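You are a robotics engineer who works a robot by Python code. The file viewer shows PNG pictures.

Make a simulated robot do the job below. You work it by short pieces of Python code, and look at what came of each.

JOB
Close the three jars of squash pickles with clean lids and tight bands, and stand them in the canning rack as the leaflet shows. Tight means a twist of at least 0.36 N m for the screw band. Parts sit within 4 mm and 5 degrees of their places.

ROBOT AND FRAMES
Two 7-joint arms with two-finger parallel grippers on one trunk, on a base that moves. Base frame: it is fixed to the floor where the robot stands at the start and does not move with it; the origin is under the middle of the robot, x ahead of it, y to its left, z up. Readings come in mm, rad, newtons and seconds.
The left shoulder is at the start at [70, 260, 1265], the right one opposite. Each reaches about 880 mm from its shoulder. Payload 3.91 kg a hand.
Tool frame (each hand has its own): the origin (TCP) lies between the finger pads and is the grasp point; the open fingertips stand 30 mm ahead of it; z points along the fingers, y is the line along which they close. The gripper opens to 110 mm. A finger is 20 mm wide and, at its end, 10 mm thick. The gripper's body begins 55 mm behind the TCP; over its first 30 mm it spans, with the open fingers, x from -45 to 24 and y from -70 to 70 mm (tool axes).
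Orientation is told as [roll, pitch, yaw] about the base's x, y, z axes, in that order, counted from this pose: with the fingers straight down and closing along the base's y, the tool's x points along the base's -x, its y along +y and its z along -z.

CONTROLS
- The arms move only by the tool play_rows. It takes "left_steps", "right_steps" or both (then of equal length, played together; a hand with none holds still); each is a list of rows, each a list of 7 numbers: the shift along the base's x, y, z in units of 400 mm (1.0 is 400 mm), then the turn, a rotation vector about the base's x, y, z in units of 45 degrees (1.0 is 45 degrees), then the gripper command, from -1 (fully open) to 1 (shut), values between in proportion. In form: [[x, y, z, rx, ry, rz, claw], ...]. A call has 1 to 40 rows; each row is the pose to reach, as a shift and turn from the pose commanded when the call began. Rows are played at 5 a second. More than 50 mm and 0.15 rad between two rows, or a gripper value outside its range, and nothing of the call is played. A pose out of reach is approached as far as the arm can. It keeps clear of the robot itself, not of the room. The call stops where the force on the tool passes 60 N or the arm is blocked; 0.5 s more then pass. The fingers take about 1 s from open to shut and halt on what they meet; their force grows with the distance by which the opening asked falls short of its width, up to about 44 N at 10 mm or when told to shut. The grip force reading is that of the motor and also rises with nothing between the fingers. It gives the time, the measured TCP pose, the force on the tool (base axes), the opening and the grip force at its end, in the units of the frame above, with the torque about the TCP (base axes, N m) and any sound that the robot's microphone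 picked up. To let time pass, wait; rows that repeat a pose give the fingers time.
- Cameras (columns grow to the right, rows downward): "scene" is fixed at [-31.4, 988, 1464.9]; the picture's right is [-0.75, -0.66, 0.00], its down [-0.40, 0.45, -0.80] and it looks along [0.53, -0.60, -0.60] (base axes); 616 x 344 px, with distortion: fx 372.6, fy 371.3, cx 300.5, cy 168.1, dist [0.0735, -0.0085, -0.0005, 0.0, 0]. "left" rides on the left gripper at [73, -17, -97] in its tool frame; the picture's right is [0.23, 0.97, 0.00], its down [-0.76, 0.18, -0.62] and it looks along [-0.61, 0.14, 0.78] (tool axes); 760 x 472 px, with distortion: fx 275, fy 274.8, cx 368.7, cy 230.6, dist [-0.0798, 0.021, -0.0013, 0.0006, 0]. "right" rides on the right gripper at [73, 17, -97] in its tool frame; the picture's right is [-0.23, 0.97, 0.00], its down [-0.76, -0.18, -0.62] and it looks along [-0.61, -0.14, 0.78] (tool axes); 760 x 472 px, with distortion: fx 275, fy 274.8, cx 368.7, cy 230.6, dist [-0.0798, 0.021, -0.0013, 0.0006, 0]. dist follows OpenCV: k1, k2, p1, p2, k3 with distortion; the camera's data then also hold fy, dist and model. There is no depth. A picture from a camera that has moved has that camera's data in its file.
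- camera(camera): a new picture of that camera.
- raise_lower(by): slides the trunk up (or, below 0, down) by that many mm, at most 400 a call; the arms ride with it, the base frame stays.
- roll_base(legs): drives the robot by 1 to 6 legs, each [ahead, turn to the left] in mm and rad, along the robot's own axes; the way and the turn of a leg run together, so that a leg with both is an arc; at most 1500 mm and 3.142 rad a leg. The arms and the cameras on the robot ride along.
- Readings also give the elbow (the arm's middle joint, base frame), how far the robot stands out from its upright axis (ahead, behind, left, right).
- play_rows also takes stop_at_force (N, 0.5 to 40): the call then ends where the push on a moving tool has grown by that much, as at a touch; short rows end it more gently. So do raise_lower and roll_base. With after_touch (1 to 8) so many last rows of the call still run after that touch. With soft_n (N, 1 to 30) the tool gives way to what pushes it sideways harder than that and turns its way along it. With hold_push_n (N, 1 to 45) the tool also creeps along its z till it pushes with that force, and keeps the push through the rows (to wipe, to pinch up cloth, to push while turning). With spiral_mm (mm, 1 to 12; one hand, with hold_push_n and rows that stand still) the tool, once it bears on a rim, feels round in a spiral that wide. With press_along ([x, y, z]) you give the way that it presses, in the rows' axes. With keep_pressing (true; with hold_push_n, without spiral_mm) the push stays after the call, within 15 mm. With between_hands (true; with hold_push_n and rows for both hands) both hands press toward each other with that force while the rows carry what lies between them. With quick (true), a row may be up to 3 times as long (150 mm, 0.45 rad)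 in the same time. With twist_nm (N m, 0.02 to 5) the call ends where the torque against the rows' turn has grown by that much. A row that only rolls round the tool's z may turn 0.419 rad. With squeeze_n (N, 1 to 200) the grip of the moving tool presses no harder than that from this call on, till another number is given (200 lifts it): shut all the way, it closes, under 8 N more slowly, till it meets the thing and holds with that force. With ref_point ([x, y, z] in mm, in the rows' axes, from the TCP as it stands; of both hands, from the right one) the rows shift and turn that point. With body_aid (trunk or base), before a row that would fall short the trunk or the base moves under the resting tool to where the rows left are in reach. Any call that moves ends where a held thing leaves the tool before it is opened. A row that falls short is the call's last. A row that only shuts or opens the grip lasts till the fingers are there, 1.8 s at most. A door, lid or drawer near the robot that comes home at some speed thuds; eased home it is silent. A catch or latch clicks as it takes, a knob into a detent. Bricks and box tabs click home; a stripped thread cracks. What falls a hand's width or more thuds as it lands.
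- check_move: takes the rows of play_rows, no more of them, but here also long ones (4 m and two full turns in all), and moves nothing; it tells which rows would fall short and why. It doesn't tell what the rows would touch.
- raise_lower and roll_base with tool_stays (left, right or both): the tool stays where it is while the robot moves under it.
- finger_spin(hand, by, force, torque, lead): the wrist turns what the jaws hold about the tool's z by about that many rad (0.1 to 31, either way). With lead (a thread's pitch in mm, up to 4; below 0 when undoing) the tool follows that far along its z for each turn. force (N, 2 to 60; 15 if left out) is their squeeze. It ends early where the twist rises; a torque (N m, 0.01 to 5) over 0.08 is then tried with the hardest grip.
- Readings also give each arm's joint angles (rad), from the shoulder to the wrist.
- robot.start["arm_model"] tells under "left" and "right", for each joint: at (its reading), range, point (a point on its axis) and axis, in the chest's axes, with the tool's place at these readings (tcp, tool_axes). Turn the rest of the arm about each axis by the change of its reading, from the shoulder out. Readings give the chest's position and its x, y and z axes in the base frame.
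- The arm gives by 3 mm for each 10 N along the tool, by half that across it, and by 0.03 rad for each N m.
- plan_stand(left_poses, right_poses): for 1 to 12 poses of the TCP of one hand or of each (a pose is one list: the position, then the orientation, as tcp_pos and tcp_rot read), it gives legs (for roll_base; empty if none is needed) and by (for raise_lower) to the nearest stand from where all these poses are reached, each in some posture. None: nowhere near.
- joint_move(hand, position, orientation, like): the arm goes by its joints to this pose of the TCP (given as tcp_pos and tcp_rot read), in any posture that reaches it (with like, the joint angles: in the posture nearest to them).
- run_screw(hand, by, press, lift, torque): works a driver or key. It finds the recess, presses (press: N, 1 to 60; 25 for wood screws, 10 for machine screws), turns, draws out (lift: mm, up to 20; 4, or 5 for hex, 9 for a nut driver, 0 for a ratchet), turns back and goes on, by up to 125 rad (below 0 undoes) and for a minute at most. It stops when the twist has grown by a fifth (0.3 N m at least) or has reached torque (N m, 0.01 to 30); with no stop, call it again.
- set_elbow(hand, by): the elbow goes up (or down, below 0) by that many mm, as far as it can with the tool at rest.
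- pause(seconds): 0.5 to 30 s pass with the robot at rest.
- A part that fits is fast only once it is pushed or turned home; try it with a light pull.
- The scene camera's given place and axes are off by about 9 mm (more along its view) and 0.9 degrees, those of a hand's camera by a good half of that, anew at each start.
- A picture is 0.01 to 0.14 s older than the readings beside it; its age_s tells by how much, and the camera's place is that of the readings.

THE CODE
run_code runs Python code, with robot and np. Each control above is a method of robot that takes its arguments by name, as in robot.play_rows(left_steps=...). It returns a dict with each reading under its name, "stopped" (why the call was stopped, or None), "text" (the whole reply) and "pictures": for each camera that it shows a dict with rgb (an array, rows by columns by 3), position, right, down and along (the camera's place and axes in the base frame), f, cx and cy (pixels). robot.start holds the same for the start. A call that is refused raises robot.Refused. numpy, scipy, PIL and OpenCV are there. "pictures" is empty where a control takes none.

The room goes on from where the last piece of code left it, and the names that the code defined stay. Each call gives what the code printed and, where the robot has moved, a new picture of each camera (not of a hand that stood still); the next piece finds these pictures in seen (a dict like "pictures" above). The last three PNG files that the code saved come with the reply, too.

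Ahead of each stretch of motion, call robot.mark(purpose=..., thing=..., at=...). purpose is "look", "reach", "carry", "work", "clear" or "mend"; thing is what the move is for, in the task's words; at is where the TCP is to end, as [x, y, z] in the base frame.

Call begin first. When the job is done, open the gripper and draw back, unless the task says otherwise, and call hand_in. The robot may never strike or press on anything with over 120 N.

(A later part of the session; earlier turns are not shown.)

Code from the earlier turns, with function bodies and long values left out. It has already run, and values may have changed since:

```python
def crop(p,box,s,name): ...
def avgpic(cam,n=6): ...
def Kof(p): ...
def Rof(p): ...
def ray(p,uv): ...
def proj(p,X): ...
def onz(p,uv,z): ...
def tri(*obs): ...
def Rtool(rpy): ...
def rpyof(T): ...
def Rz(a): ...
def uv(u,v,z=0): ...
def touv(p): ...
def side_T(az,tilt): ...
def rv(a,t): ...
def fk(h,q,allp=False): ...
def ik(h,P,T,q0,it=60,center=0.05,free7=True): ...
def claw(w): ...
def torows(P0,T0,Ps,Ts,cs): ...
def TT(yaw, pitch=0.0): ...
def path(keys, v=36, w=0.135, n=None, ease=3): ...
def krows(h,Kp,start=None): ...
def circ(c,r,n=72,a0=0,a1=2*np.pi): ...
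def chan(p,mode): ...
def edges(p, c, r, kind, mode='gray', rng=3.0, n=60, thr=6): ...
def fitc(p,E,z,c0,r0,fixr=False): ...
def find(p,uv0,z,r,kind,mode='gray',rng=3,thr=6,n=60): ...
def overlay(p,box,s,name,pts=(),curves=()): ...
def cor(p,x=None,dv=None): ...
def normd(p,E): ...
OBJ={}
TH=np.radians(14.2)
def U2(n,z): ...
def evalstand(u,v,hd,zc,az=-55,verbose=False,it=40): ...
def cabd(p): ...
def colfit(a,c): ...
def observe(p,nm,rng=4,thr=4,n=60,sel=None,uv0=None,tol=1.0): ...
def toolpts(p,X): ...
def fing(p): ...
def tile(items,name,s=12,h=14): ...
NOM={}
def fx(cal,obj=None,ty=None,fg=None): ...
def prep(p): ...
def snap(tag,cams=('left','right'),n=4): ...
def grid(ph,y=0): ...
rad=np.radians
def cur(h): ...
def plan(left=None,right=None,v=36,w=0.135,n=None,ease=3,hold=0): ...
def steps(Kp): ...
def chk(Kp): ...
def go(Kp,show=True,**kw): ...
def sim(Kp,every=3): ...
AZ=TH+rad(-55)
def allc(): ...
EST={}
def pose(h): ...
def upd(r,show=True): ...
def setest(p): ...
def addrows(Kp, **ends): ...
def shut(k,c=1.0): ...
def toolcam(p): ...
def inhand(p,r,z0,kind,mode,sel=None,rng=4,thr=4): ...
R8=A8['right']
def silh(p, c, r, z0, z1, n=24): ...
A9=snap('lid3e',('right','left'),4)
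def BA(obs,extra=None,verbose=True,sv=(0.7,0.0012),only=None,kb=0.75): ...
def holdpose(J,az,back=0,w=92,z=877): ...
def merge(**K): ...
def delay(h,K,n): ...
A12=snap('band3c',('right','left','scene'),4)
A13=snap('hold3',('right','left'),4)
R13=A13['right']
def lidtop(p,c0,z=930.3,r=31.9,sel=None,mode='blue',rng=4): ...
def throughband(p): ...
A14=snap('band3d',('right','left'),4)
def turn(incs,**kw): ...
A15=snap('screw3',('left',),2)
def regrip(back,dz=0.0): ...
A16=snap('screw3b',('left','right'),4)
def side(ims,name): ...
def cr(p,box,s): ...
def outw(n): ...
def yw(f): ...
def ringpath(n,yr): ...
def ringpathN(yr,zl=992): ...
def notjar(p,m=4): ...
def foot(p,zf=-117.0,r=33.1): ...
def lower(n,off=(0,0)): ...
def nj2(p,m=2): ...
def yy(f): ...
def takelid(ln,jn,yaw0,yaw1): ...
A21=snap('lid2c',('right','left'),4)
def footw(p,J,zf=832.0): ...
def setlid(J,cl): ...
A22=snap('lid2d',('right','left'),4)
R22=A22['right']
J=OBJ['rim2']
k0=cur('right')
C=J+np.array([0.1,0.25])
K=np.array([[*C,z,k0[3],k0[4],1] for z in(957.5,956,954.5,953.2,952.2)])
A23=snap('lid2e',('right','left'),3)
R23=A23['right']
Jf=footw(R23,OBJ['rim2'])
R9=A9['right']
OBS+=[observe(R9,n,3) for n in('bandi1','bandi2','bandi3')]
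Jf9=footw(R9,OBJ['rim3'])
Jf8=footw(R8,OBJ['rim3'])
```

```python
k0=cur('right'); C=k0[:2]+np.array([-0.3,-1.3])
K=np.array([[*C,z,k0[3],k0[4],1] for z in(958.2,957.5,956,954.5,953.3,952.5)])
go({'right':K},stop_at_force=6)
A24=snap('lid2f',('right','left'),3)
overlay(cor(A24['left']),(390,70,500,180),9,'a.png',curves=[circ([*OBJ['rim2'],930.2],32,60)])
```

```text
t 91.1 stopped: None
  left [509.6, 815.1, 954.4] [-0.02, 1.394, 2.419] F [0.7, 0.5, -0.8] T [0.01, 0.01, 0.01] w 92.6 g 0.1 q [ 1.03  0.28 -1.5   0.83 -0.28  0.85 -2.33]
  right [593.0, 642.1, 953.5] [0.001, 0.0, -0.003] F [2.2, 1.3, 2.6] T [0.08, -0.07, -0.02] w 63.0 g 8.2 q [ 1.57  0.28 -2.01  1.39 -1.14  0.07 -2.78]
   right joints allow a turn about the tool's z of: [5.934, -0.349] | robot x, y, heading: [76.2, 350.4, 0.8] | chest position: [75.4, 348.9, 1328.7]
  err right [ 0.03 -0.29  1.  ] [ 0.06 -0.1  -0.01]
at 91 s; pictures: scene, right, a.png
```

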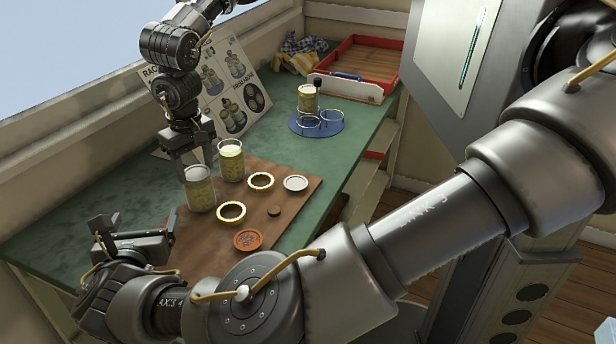

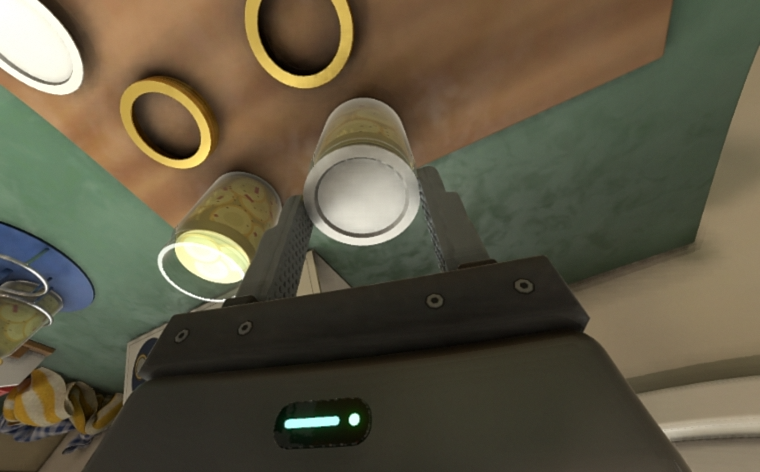

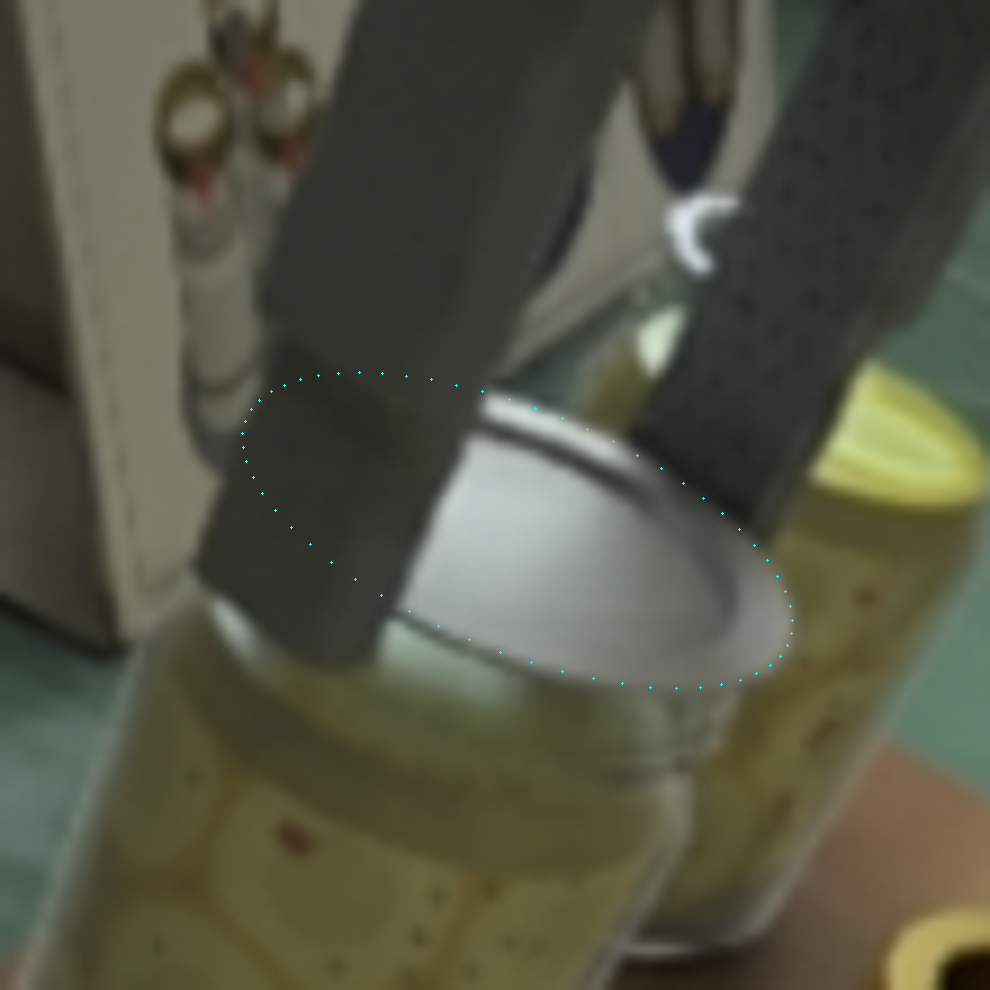

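```python
R24=A24['right']; OBS+=[observe(R24,n,3) for n in('bandi1','bandi2','lid1')]; BA(OBS,verbose=False); setest(R24)
Jf=footw(R24,OBJ['rim2']); print('seated: tcp - foot',EST['right'][0][:2]-Jf,'tcp - rim',EST['right'][0][:2]-OBJ['rim2'])
def toband(jn,bn,yaw):
    J=OBJ[jn];B=OBJ[bn]; k0=cur('right'); op=claw(86)
    K1=path([shut(k0,op),[*(J+0.06*(B-J)),972,k0[3],0,op],[*(J+0.7*(B-J)),965,0.3*k0[3]+0.7*yaw,0,op],[*B,900,yaw,0,op]],v=28,ease=2)
    Kp={'right':np.vstack([shut(k0,op),K1])}
    if not chk(Kp): return
    robot.mark(purpose='reach',thing='screw band',at=[*B.round(1).tolist(),864])
    go(Kp)
toband('rim2','bandi2',rad(7))
A25=snap('band2a',('right','left'),4); R25=A25['right']
OBS+=[observe(R25,n,3.5) for n in('bandi1','bandi2','lid1')]; BA(OBS,verbose=3,only=['bandi2']); setest(R25)
overlay(cor(A25['left']),(390,70,500,180),9,'a.png',curves=[circ([*OBJ['rim2'],930.2],32,60)])
```

```text
right lid2f bandi1 d [-0.21 -0.4 ] 60 med 0.09
right lid2f bandi2 d [-0.33 -0.12] 42 med 0.07
right lid2f lid1 d [-0.14 -0.62] 31 med 0.08
est right [592.52 642.65 953.31] vs reading [-0.48  0.55 -0.19] rpy deg [ 0.05 -0.01 -0.14]
foot - rim [-0.31 -0.07] 47
seated: tcp - foot [ 0.06 -0.31] tcp - rim [-0.25 -0.38]
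8 rows: every row is in reach
t 94.0 stopped: None
  left [509.7, 815.1, 954.4] [-0.02, 1.394, 2.419] F [0.4, 0.0, 0.4] T [0.03, -0.02, 0.0] w 92.6 g 0.1 q [ 1.03  0.28 -1.5   0.83 -0.28  0.85 -2.33]
  right [508.8, 620.7, 898.9] [0.008, 0.001, 0.124] F [0.1, 0.5, 0.1] T [0.03, 0.03, 0.01] w 85.9 g 0.1 q [ 1.46  0.24 -2.02  1.59 -1.09 -0.12 -2.69]
   right joints allow a turn about the tool's z of: [5.76, -0.524] | robot x, y, heading: [76.2, 350.4, 0.8] | chest position: [75.6, 348.9, 1328.6]
  err right [ 1.03 -0.91 -1.1 ] [0.45 0.11 0.1 ]
right band2a bandi1 d [0.48 0.67] 57 med 0.17
right band2a bandi2 d [0.39 0.88] 60 med 0.06
right band2a lid1 d [0.56 0.82] 58 med 0.07
cost 173 ('left', array([-2.17, -0.68, -0.36]), array([0.17, 0.21, 0.27])) ('right', array([  3.87,  -0.55, -10.94]), array([ 0.  , -0.01,  0.61]))
{'bandi': array([845.21,  26.69]), 'disc': array([823.28,  95.96]), 'lid': array([845.27,  32.23]), 'rim': array([928.89,  29.86]), 'ring': array([853.51,  37.59])}
bandi2 [507.76 621.66] sd [0.25 0.21]
right band2a bandi1 57 sd 0.18 mean -0.22
right band2a bandi2 60 sd 0.13 mean -0.02
right band2a lid1 58 sd 0.14 mean 0.08
est right [508.45 619.84 898.49] vs reading [-0.35 -0.86 -0.41] rpy deg [0.33 0.08 7.1 ]
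at 94 s; pictures: scene, right, a.png
```

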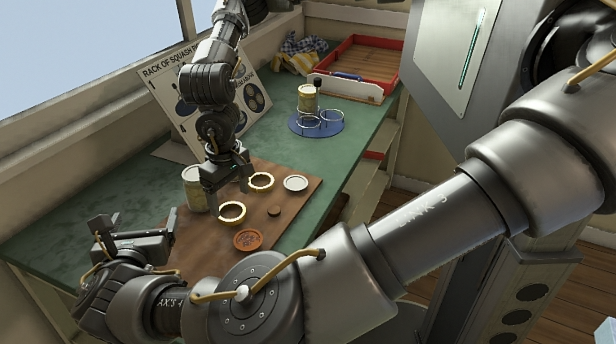

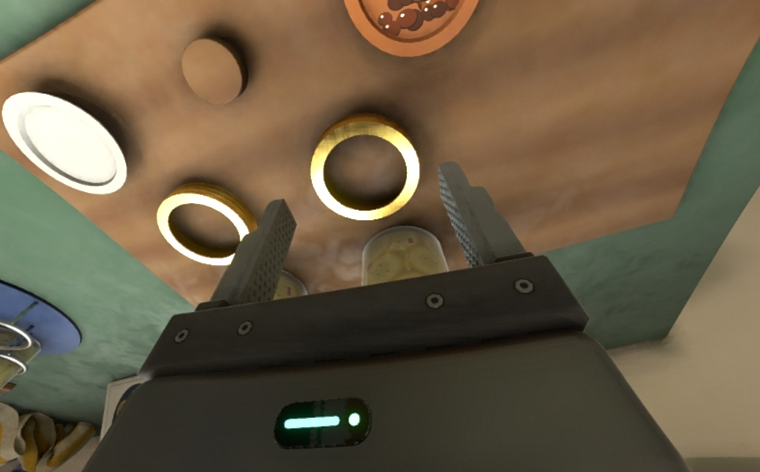

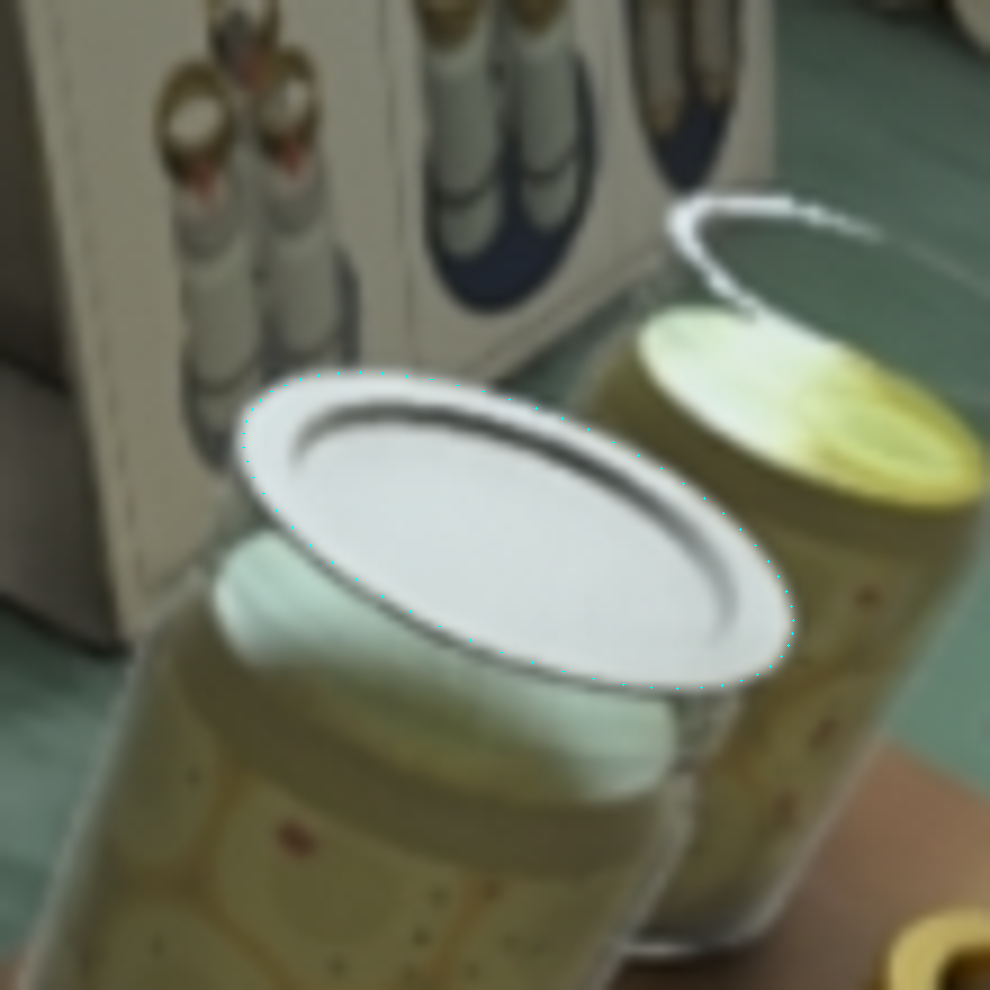

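```python
def takeband(bn,yaw):
    B=OBJ[bn]; k0=cur('right'); tgt=B+0.25*(k0[:2]-B)
    Kp=plan(right=[[*tgt,864,yaw,0,claw(80)]],v=16,ease=2)
    Kp=addrows(Kp,right=[Kp['right'][-1],shut(Kp['right'][-1])])
    go(Kp,squeeze_n=28)
    A=snap(bn+'g',('right',),3); c,E=inhand(A['right'],26.75,-19,'in','rg'); return c
cb2=takeband('bandi2',rad(7))
def bandplan(bn,jn,az,yaw0,yaw1):
    J=OBJ[jn];B=OBJ[bn]
    KR=path([cur('right'),[*B,925,yaw0,0,1],[*(B+0.14*(J-B)),977,yaw0,0,1],[*(B+0.6*(J-B)),990,0.5*(yaw0+yaw1),0,1],[*J,983,yaw1,0,1]],v=28,ease=2)
    KL=delay('left',path([cur('left'),holdpose(J,az,85),holdpose(J,az,45),holdpose(J,az,0)],v=26,ease=3),3)
    Kp=merge(right=KR,left=KL)
    nl=np.array([-np.sin(az),np.cos(az)]); al=np.array([np.cos(az),np.sin(az)])
    print(np.c_[[touv(k[:3]) for k in Kp['right']],[touv(k[:3]) for k in Kp['left']],(Kp['left'][:,:2]-J)@al,(Kp['left'][:,:2]-J)@nl].round()); chk(Kp)
    Kt={'right':np.vstack([Kp['right'],[[*J,953,yaw1,0,1]],[[*J,951,yaw1-rad(a),0,1] for a in range(20,321,20)]])}
    Kt['left']=np.vstack([Kp['left'],np.repeat(Kp['left'][-1:],len(Kt['right'])-len(Kp['left']),0)]); chk(Kt)
    return Kp
AZ2=TH+rad(-50)
Kp=bandplan('bandi2','rim2',AZ2,rad(7),rad(5))
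```

```text
t 95.8 stopped: None
  left [509.6, 815.3, 954.3] [-0.02, 1.394, 2.42] F [-0.2, -0.1, -0.3] T [-0.03, 0.02, -0.03] w 92.6 g 0.1 q [ 1.03  0.28 -1.5   0.83 -0.28  0.85 -2.33]
  right [507.1, 622.5, 863.8] [-0.005, -0.002, 0.126] F [-0.2, -0.2, 0.8] T [0.0, -0.01, -0.01] w 69.9 g 25.0 q [ 1.4   0.21 -2.05  1.5  -1.05 -0.13 -2.74]
   right joints allow a turn about the tool's z of: [5.934, -0.524] | robot x, y, heading: [76.2, 350.4, 0.8] | chest position: [75.4, 349.1, 1328.6]
  err right [-0.84  1.3  -0.2 ] [-0.27 -0.15  0.22]
in hand [  0.71  -0.09 -19.06] 90 med 0.05
[[ 644.  479.  874.  694.  665.  954. -168.   91.]
 [ 644.  478.  895.  694.  665.  954. -168.   91.]
 [ 645.  478.  922.  694.  665.  954. -168.   91.]
 [ 647.  478.  948.  692.  659.  951. -164.   86.]
 [ 654.  478.  973.  689.  647.  943. -157.   76.]
 [ 676.  478.  986.  685.  628.  932. -145.   60.]
 [ 702.  478.  990.  680.  606.  920. -132.   42.]
 [ 723.  478.  987.  676.  584.  908. -117.   24.]
 [ 732.  478.  983.  672.  560.  897. -102.    7.]
 [ 732.  478.  983.  678.  538.  890.  -81.   -3.]
 [ 732.  478.  983.  697.  520.  887.  -55.   -0.]
 [ 732.  478.  983.  711.  504.  883.  -34.   -0.]
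 [ 732.  478.  983.  720.  493.  880.  -19.    0.]
 [ 732.  478.  983.  725.  487.  879.  -12.    0.]]
14 rows: every row is in reach
31 rows: every row is in reach
at 96 s; pictures: scene, right
```

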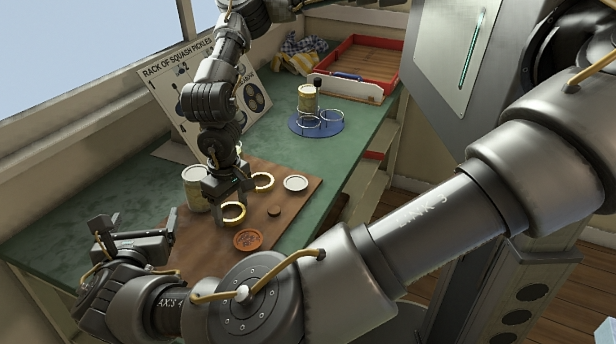

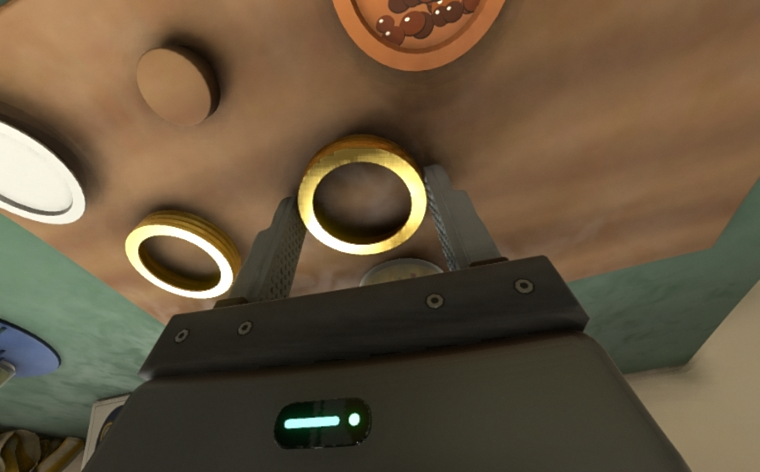

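```python
J=OBJ['rim2']
robot.mark(purpose='carry',thing='screw band (left hand comes to hold the jar)',at=[*J.round(1).tolist(),956])
go(Kp)
A26=snap('band2c',('right','left'),4)
def leftoff(p,J,az):
    cp=cor(p); c=np.r_[J,930.2]
    for rg in(6,3,1.5):
        E=edges(cp,c,32,'out','blue',rg,90,3); c,_,res=fitc(cp,E,930.2,c,32,fixr=True)
    P=p['position']-Rtool(p['rpy'])@NOM['left']['position']; nl=np.array([-np.sin(az),np.cos(az)]); al=np.array([np.cos(az),np.sin(az)])
    print('lid seen at',c[:2]-J,'med %.2f'%np.median(np.abs(res)),'lateral %.2f along %.1f'%((c[:2]-P[:2])@nl,(c[:2]-P[:2])@al),' by readings %.2f'%((J-p['tcp'][:2])@nl))
    return (c[:2]-P[:2])@nl,E
print('earlier:'); leftoff(A12['left'],OBJ['rim3'],AZ); leftoff(A13['left'],OBJ['rim3'],AZ)
off,E=leftoff(A26['left'],J,AZ2)
cLh=cor(A26['left']); overlay(cLh,(200,0,560,320),3,'a.png',[E],curves=[circ([*J,832],33,90)]+silh(cLh,J,33.5,832,900))
```

```text
t 99.0 stopped: None
  left [584.2, 648.7, 879.8] [-0.014, 1.393, 2.497] F [0.0, 0.2, -0.2] T [-0.01, 0.0, 0.0] w 92.6 g 0.1 q [ 0.84 -0.05 -1.5   0.66 -0.13  0.63 -2.38]
  right [593.8, 643.3, 983.9] [0.005, 0.006, 0.086] F [-0.3, 0.2, 0.1] T [0.0, 0.01, 0.01] w 69.9 g 24.4 q [ 1.62  0.3  -1.98  1.44 -1.18  0.1  -2.85]
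   left joints allow a turn about the tool's z of: [1.571, -6.109] | right joints allow a turn about the tool's z of: [5.934, -0.349] | robot x, y, heading: [76.2, 350.4, 0.8] | chest position: [76.0, 348.7, 1328.6]
  err right [1.03 0.23 0.9 ] [ 0.26  0.37 -0.07]
  err left [ 1.02 -1.28  0.72] [ 0.22  0.07 -0.34]
earlier:
lid seen at [-0.46 -0.06] med 0.13 lateral -1.74 along 10.6  by readings -1.69
lid seen at [-0.44 -0.7 ] med 0.28 lateral -0.76 along 11.9  by readings -0.50
lid seen at [-1.28  1.4 ] med 0.27 lateral 0.78 along 8.7  by readings 0.44
at 99 s; pictures: scene, right, left, a.png
```

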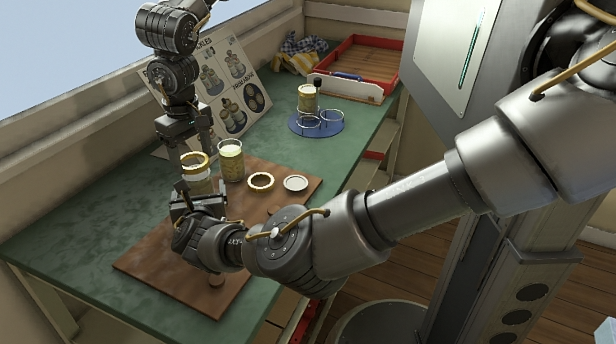

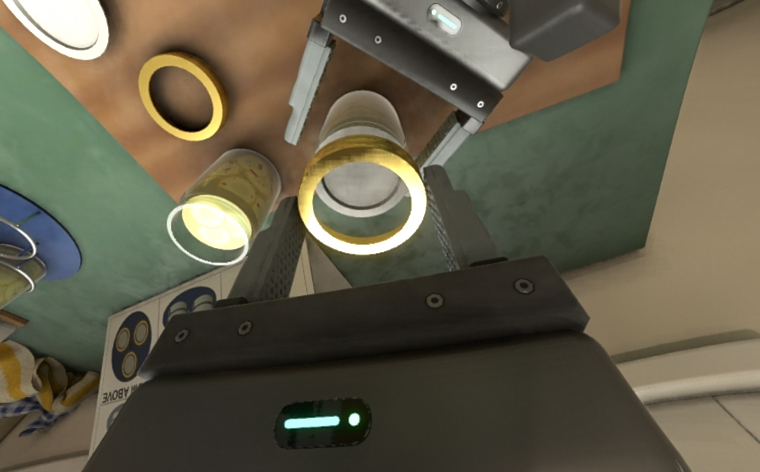

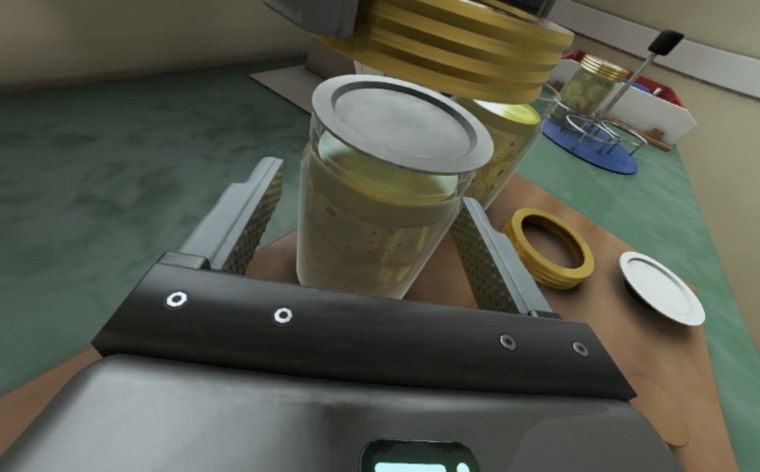

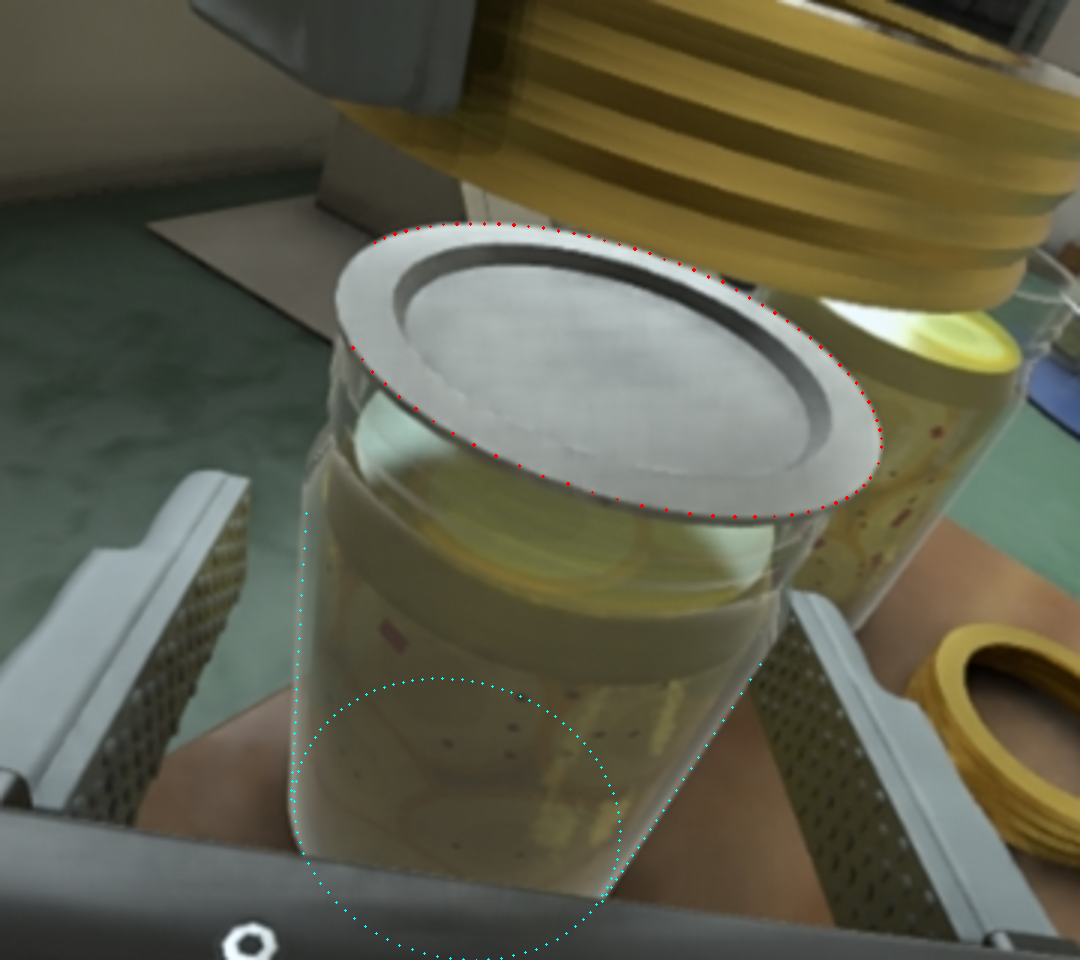

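```python
def holdjar(az,lat,along=0):
    k1=cur('left'); k1[:2]+=lat*np.array([-np.sin(az),np.cos(az)])+along*np.array([np.cos(az),np.sin(az)])
    robot.mark(purpose='reach',thing='jar (hold it steady)',at=k1[:3].round(1).tolist())
    return go({'left':np.array([shut(k1,claw(80)),shut(k1)])},squeeze_n=28)
holdjar(AZ2,0.5,-1)
A27=snap('hold2',('right','left'),4); R27=A27['right']
OBS+=[observe(R27,n,3.5) for n in('bandi1','lid1')]+[observe(R27,'rim1',3,sel=lambda E:((E[:,1]>240)&(E[:,0]<243))|(E[:,0]<177))]
BA(OBS,verbose=3,only=['rim1','rim2']); setest(R27)
cj,E=lidtop(R27,J,sel=throughband(R27)); Jf=footw(R27,J)
cb2,_=inhand(R27,35.0,-18,'out','rg',sel=lambda E:E[:,1]>205); inhand(R13,35.0,-18,'out','rg',sel=lambda E:E[:,1]>205)
overlay(R27,(140,60,450,290),3.5,'b.png',[E])
```

```text
t 100.5 stopped: None
  left [583.2, 648.8, 879.5] [-0.014, 1.393, 2.499] F [0.7, 1.2, 0.7] T [0.01, 0.02, 0.03] w 66.5 g 25.7 q [ 0.84 -0.05 -1.5   0.67 -0.13  0.62 -2.38]
  right [593.6, 643.5, 983.9] [0.005, 0.006, 0.086] F [-0.4, -0.1, -0.1] T [0.0, 0.0, -0.02] w 69.9 g 25.3 q [ 1.62  0.3  -1.98  1.44 -1.18  0.1  -2.85]
   left joints allow a turn about the tool's z of: [1.571, -6.109] | robot x, y, heading: [76.3, 350.4, 0.8] | chest position: [75.7, 349.0, 1328.6]
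  err left [-0.48 -0.89 -0.3 ] [ 0.11 -0.08  0.11]
right hold2 bandi1 d [1.28 0.36] 60 med 0.09
right hold2 lid1 d [1.47 0.43] 31 med 0.07
right hold2 rim1 d [0.88 0.46] 33 med 0.13
cost 179 ('left', array([-2.16, -0.68, -0.36]), array([0.17, 0.21, 0.27])) ('right', array([  3.88,  -0.52, -10.97]), array([ 0.01, -0.02,  0.61]))
{'bandi': array([845.18,  26.7 ]), 'disc': array([823.27,  95.96]), 'lid': array([845.25,  32.24]), 'rim': array([928.87,  29.88]), 'ring': array([853.5,  37.6])}
rim1 [624.03 517.16] sd [0.35 0.36]
rim2 [592.82 643.08] sd [0.31 0.28]
right hold2 bandi1 60 sd 0.11 mean -0.05
right hold2 lid1 31 sd 0.11 mean 0.20
right hold2 rim1 33 sd 0.27 mean -0.00
est right [592.79 643.67 984.43] vs reading [-0.81  0.17  0.53] rpy deg [0.39 0.22 4.93]
lid at [592.5  642.51 930.3 ] d [-0.27 -0.56] 46 med 0.07
foot - rim [-0.27  0.2 ] 49
in hand [  1.58  -0.31 -20.03] 46 med 0.07
in hand [  1.6   -0.43 -20.79] 46 med 0.07
at 101 s; pictures: scene, left, b.png
```

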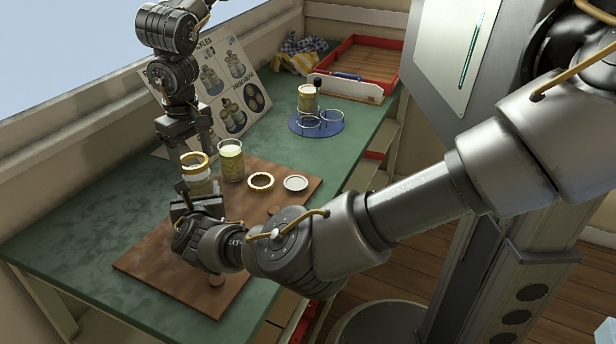

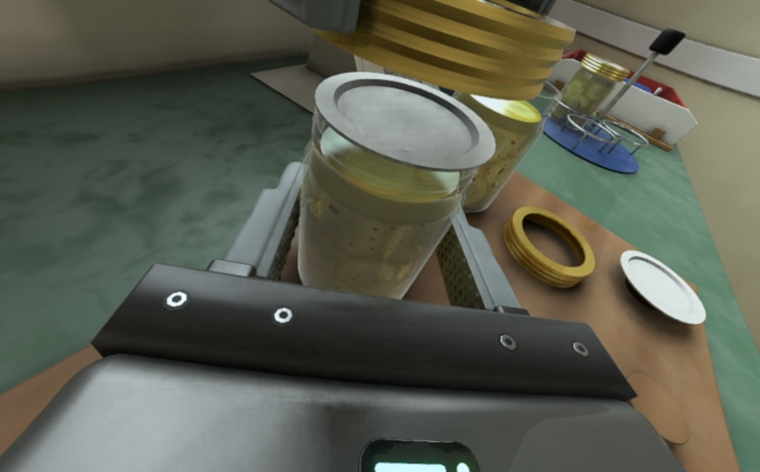

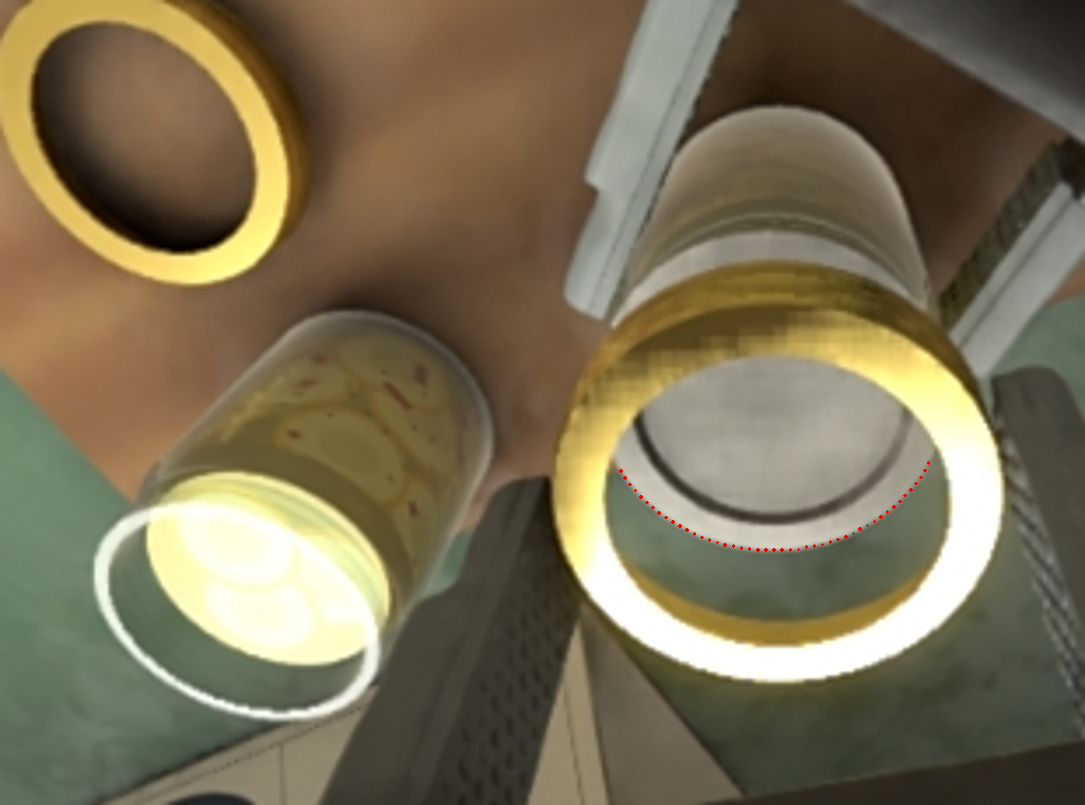

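```python
def halftilt(h='right'):
    P,T=pose(h); e=rpyof(T); EST[h]=(P,Rtool([e[0]*0.5,e[1]*0.5,e[2]]))
def setband(C):
    halftilt(); k0=cur('right')
    K=np.array([[*C,z,k0[3],0,1] for z in(978,972,967,963,960,957.5,955.5,954,952.5)])
    robot.mark(purpose='carry',thing='screw band',at=[*np.round(C,1).tolist(),956])
    return go({'right':K},stop_at_force=5)
setband(np.array([592.3,642.9]))
A28=snap('band2d',('right','left'),3)
side([cr(A14['left'],(260,0,560,220),2.5),cr(A28['left'],(260,0,560,220),2.5)],'a.png')
```

```text
t 102.7 stopped: stopped in row 8 (right hand): the force on the tool changed by as much as was asked; the commanded pose now lies on the row's line, as far along as the tool got
  left [583.0, 648.7, 879.5] [-0.013, 1.394, 2.504] F [0.5, 1.0, 0.1] T [0.0, -0.05, 0.02] w 66.4 g 26.0 q [ 0.84 -0.05 -1.5   0.67 -0.13  0.62 -2.38]
  right [591.2, 642.3, 956.0] [-0.002, -0.001, 0.088] F [0.2, 0.2, 0.4] T [-0.03, 0.02, 0.0] w 69.9 g 24.4 q [ 1.57  0.28 -2.    1.39 -1.15  0.08 -2.87]
   right joints allow a turn about the tool's z of: [5.934, -0.349] | robot x, y, heading: [76.2, 350.4, 0.8] | chest position: [75.4, 348.8, 1328.6] | stopped in row 8 (right hand): the force on the tool changed by as much as was asked; the commanded pose now lies on the row's line, as far along as the tool got
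  err right [-1.1 -0.6  3.5] [-0.11 -0.07  0.11]
at 103 s; pictures: scene, right, a.png
```

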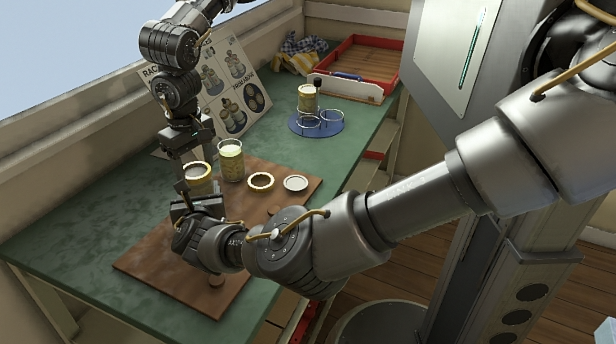

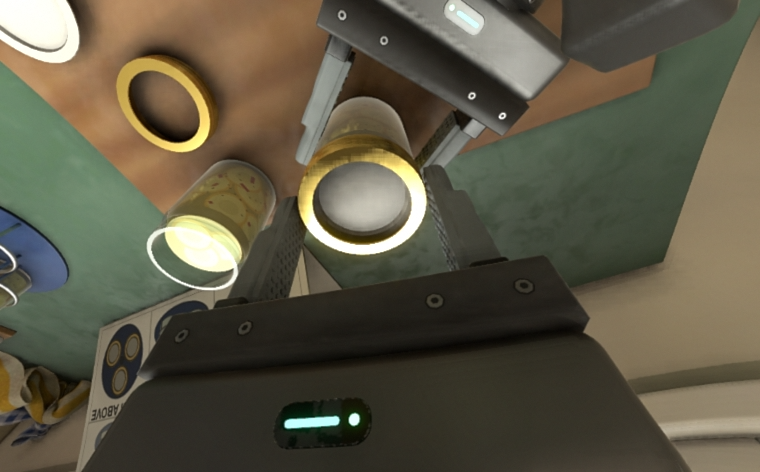

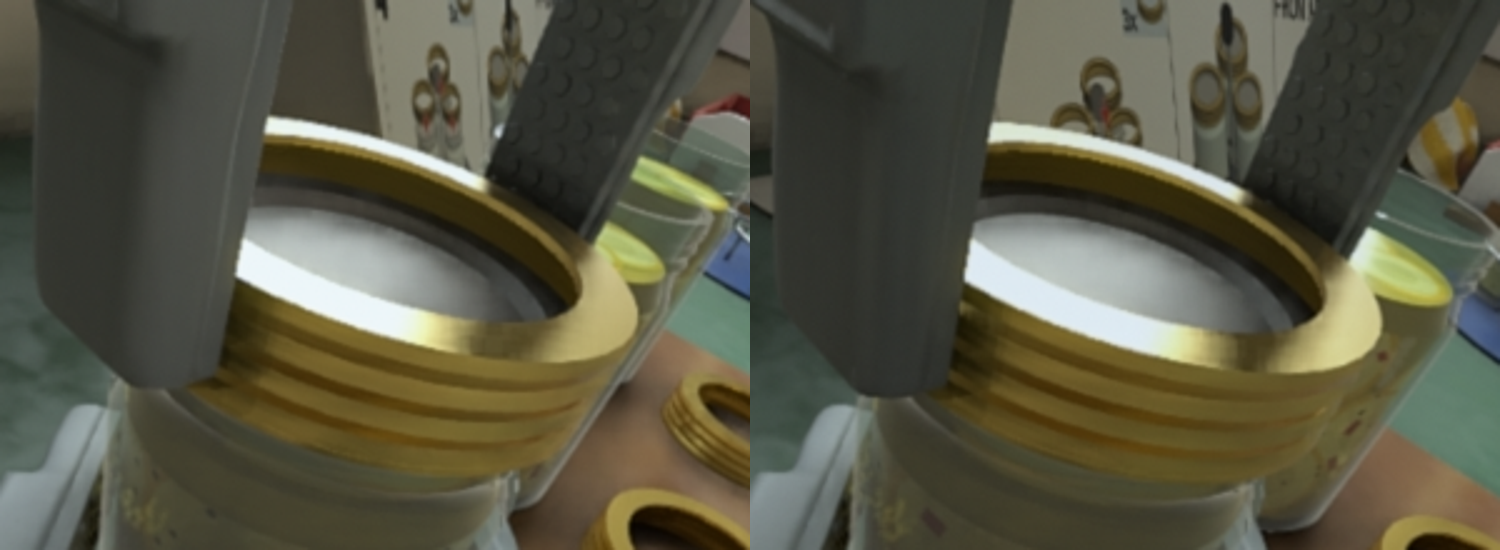

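```python
def stroke(total,vmax=0.3):
    n=int(np.ceil(total/vmax))+2; w=np.minimum(1,np.minimum(np.arange(1,n+1),np.arange(n,0,-1))/2.6); return list(w/w.sum()*total)
robot.mark(purpose='work',thing='screw band',at=[592.3,642.9,949.5])
r=turn(stroke(5.2),hold_push_n=5,twist_nm=0.3)
A29=snap('screw2',('left',),2)
if r['stopped'] is None: regrip(5.2,1.0)
A30=snap('screw2r',('left','right'),2)
side([cr(A15['left'],(285,20,525,240),2.2),cr(A29['left'],(285,20,525,240),2.2),cr(A30['left'],(285,20,525,240),2.2)],'a.png')
```

```text
t 107.1 stopped: None
  left [582.8, 648.7, 879.5] [-0.01, 1.395, 2.5] F [-0.9, 2.0, 1.3] T [0.06, 0.01, -0.13] w 66.4 g 25.5 q [ 0.85 -0.05 -1.51  0.66 -0.13  0.63 -2.38]
  right [592.9, 642.3, 952.0] [-0.003, 0.001, 1.168] F [1.0, -1.4, 3.8] T [-0.04, -0.01, 0.07] w 69.8 g 24.2 q [ 1.33  0.32 -1.52  1.28 -1.48 -0.21  2.16]
   right joints allow a turn about the tool's z of: [0.698, -5.585] | robot x, y, heading: [76.2, 350.4, 0.8] | chest position: [75.1, 347.5, 1329.7]
turned 5.203
t 111.4 stopped: None
  left [583.0, 648.5, 879.6] [-0.01, 1.393, 2.502] F [2.2, -0.5, 0.0] T [-0.1, -0.09, 0.01] w 66.4 g 25.5 q [ 0.85 -0.04 -1.5   0.68 -0.13  0.62 -2.38]
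  right [592.2, 642.4, 950.7] [0.003, -0.002, 0.089] F [-1.0, -0.6, -0.4] T [-0.03, 0.02, -0.03] w 69.9 g 23.6 q [ 1.7   0.2  -2.31  1.45 -0.87  0.21 -2.73]
   right joints allow a turn about the tool's z of: [5.934, -0.349] | robot x, y, heading: [76.2, 350.4, 0.8] | chest position: [74.5, 347.9, 1327.5]
at 111 s; pictures: scene, right, a.png
```

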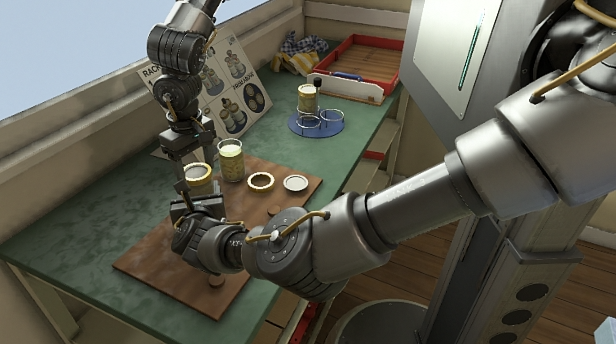

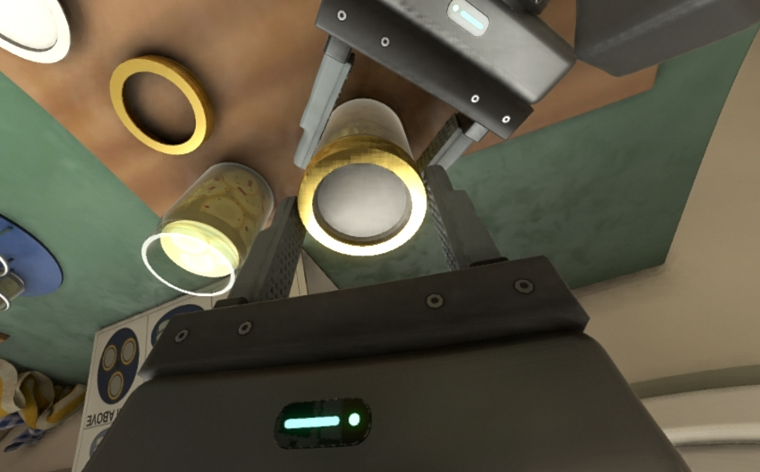

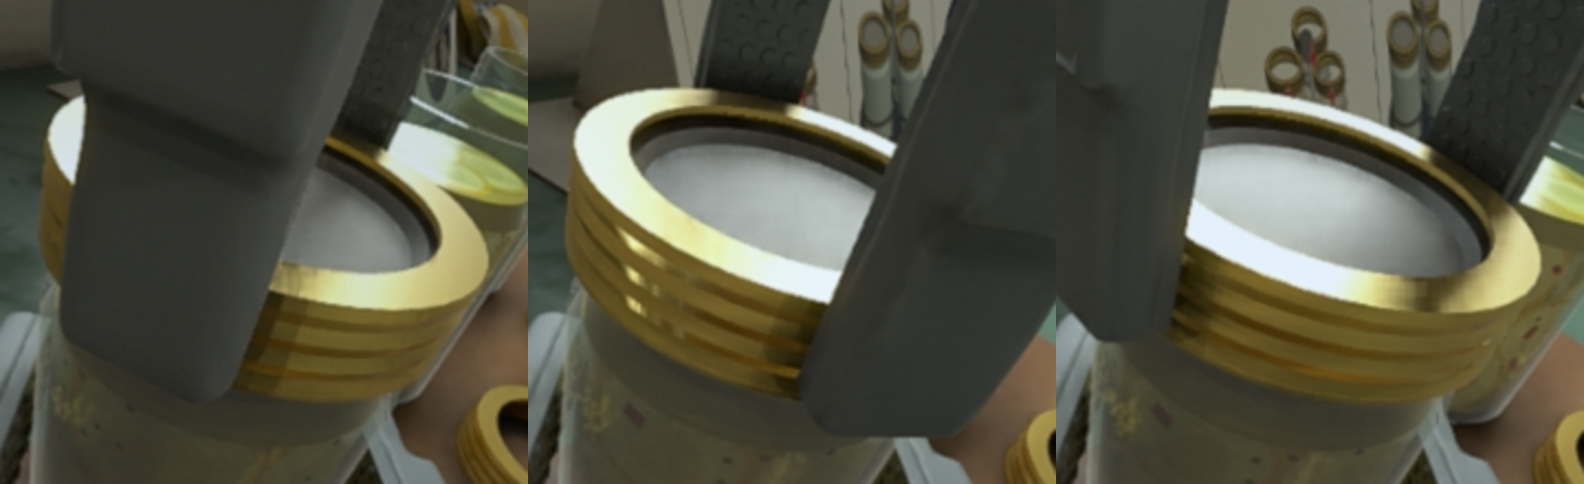

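```python
FIN=[0.1,0.2]+[0.25]*7+[0.18,0.13,0.1,0.08,0.06,0.05]+[0.04]*20
print(len(FIN),np.cumsum(FIN)[[8,14,-1]])
r=turn(FIN,hold_push_n=4,twist_nm=0.45)
A31=snap('screw2t',('left','right'),2)
side([cr(A16['left'],(285,20,525,300),3),cr(A31['left'],(285,20,525,300),3)],'a.png')
```

```text
35 [2.05 2.65 3.45]
t 115.8 stopped: stopped in row 19 (right hand): the torque grew by the amount asked; the commanded pose is now the measured one
  left [583.0, 648.3, 879.6] [-0.016, 1.393, 2.484] F [-1.0, -0.3, -0.6] T [-0.26, -0.16, -0.05] w 66.4 g 25.6 q [ 0.85 -0.05 -1.51  0.66 -0.13  0.64 -2.38]
  right [593.9, 642.5, 948.2] [0.002, 0.007, -2.681] F [0.7, 0.6, 0.3] T [0.24, 0.12, 0.06] w 69.8 g 24.4 q [ 1.45  0.31 -1.77  1.34 -1.31 -0.06 -0.2 ]
   right joints allow a turn about the tool's z of: [3.142, -3.142] | robot x, y, heading: [76.2, 350.4, 0.8] | chest position: [74.6, 348.0, 1327.4] | stopped in row 19 (right hand): the torque grew by the amount asked; the commanded pose is now the measured one
turned 2.770
at 116 s; pictures: scene, right, a.png
```

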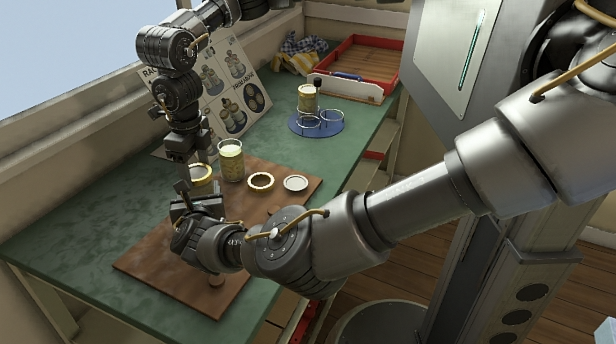

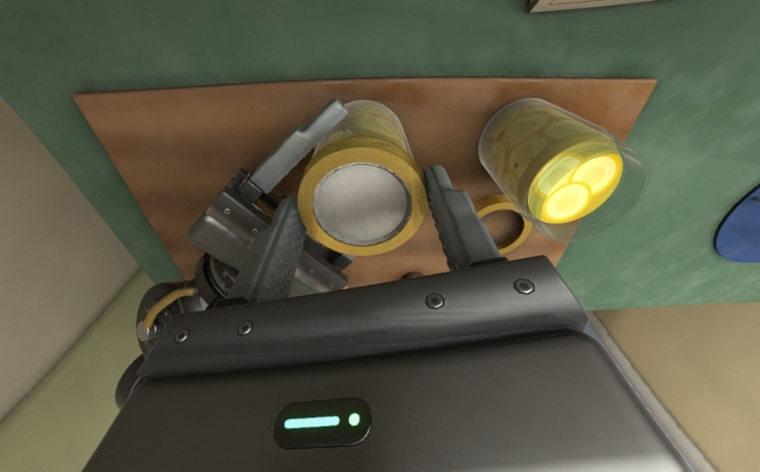

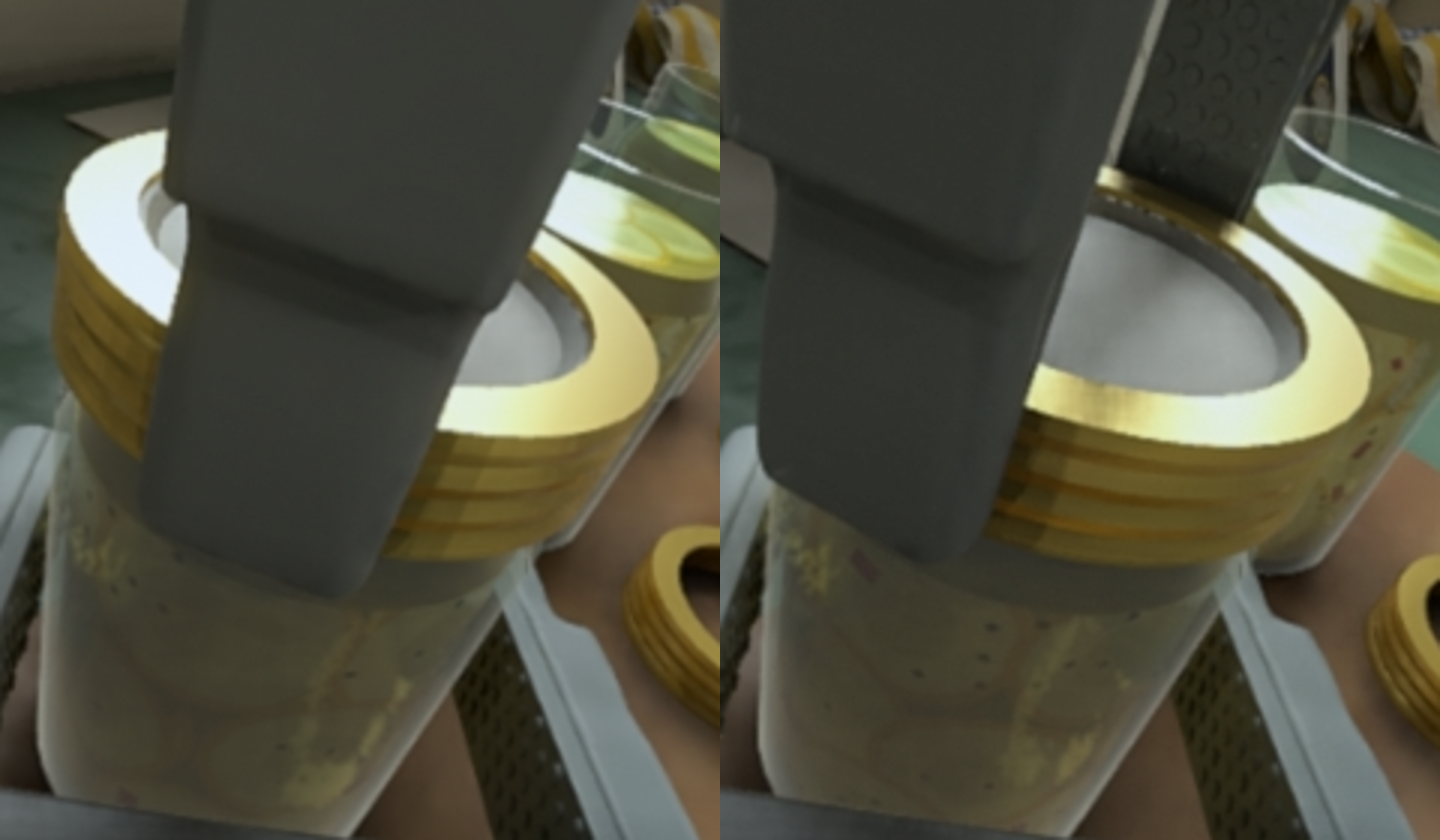

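```python
r=turn([0.016,0.016,0.012,0,0],twist_nm=0.65)
```

```text
t 117.3 stopped: None
  left [582.8, 648.3, 879.6] [-0.016, 1.394, 2.469] F [2.1, 0.4, -0.3] T [-0.04, -0.06, -0.44] w 66.4 g 25.6 q [ 0.86 -0.06 -1.52  0.64 -0.14  0.66 -2.38]
  right [593.6, 642.3, 948.3] [0.0, 0.003, -2.698] F [-1.8, 0.8, 1.3] T [-0.01, 0.13, 0.51] w 69.8 g 23.7 q [ 1.48  0.3  -1.83  1.35 -1.27 -0.03 -0.16]
   right joints allow a turn about the tool's z of: [3.142, -3.142] | robot x, y, heading: [76.2, 350.4, 0.8] | chest position: [75.0, 348.0, 1327.8]
turned 0.017
at 117 s; pictures: scene
```

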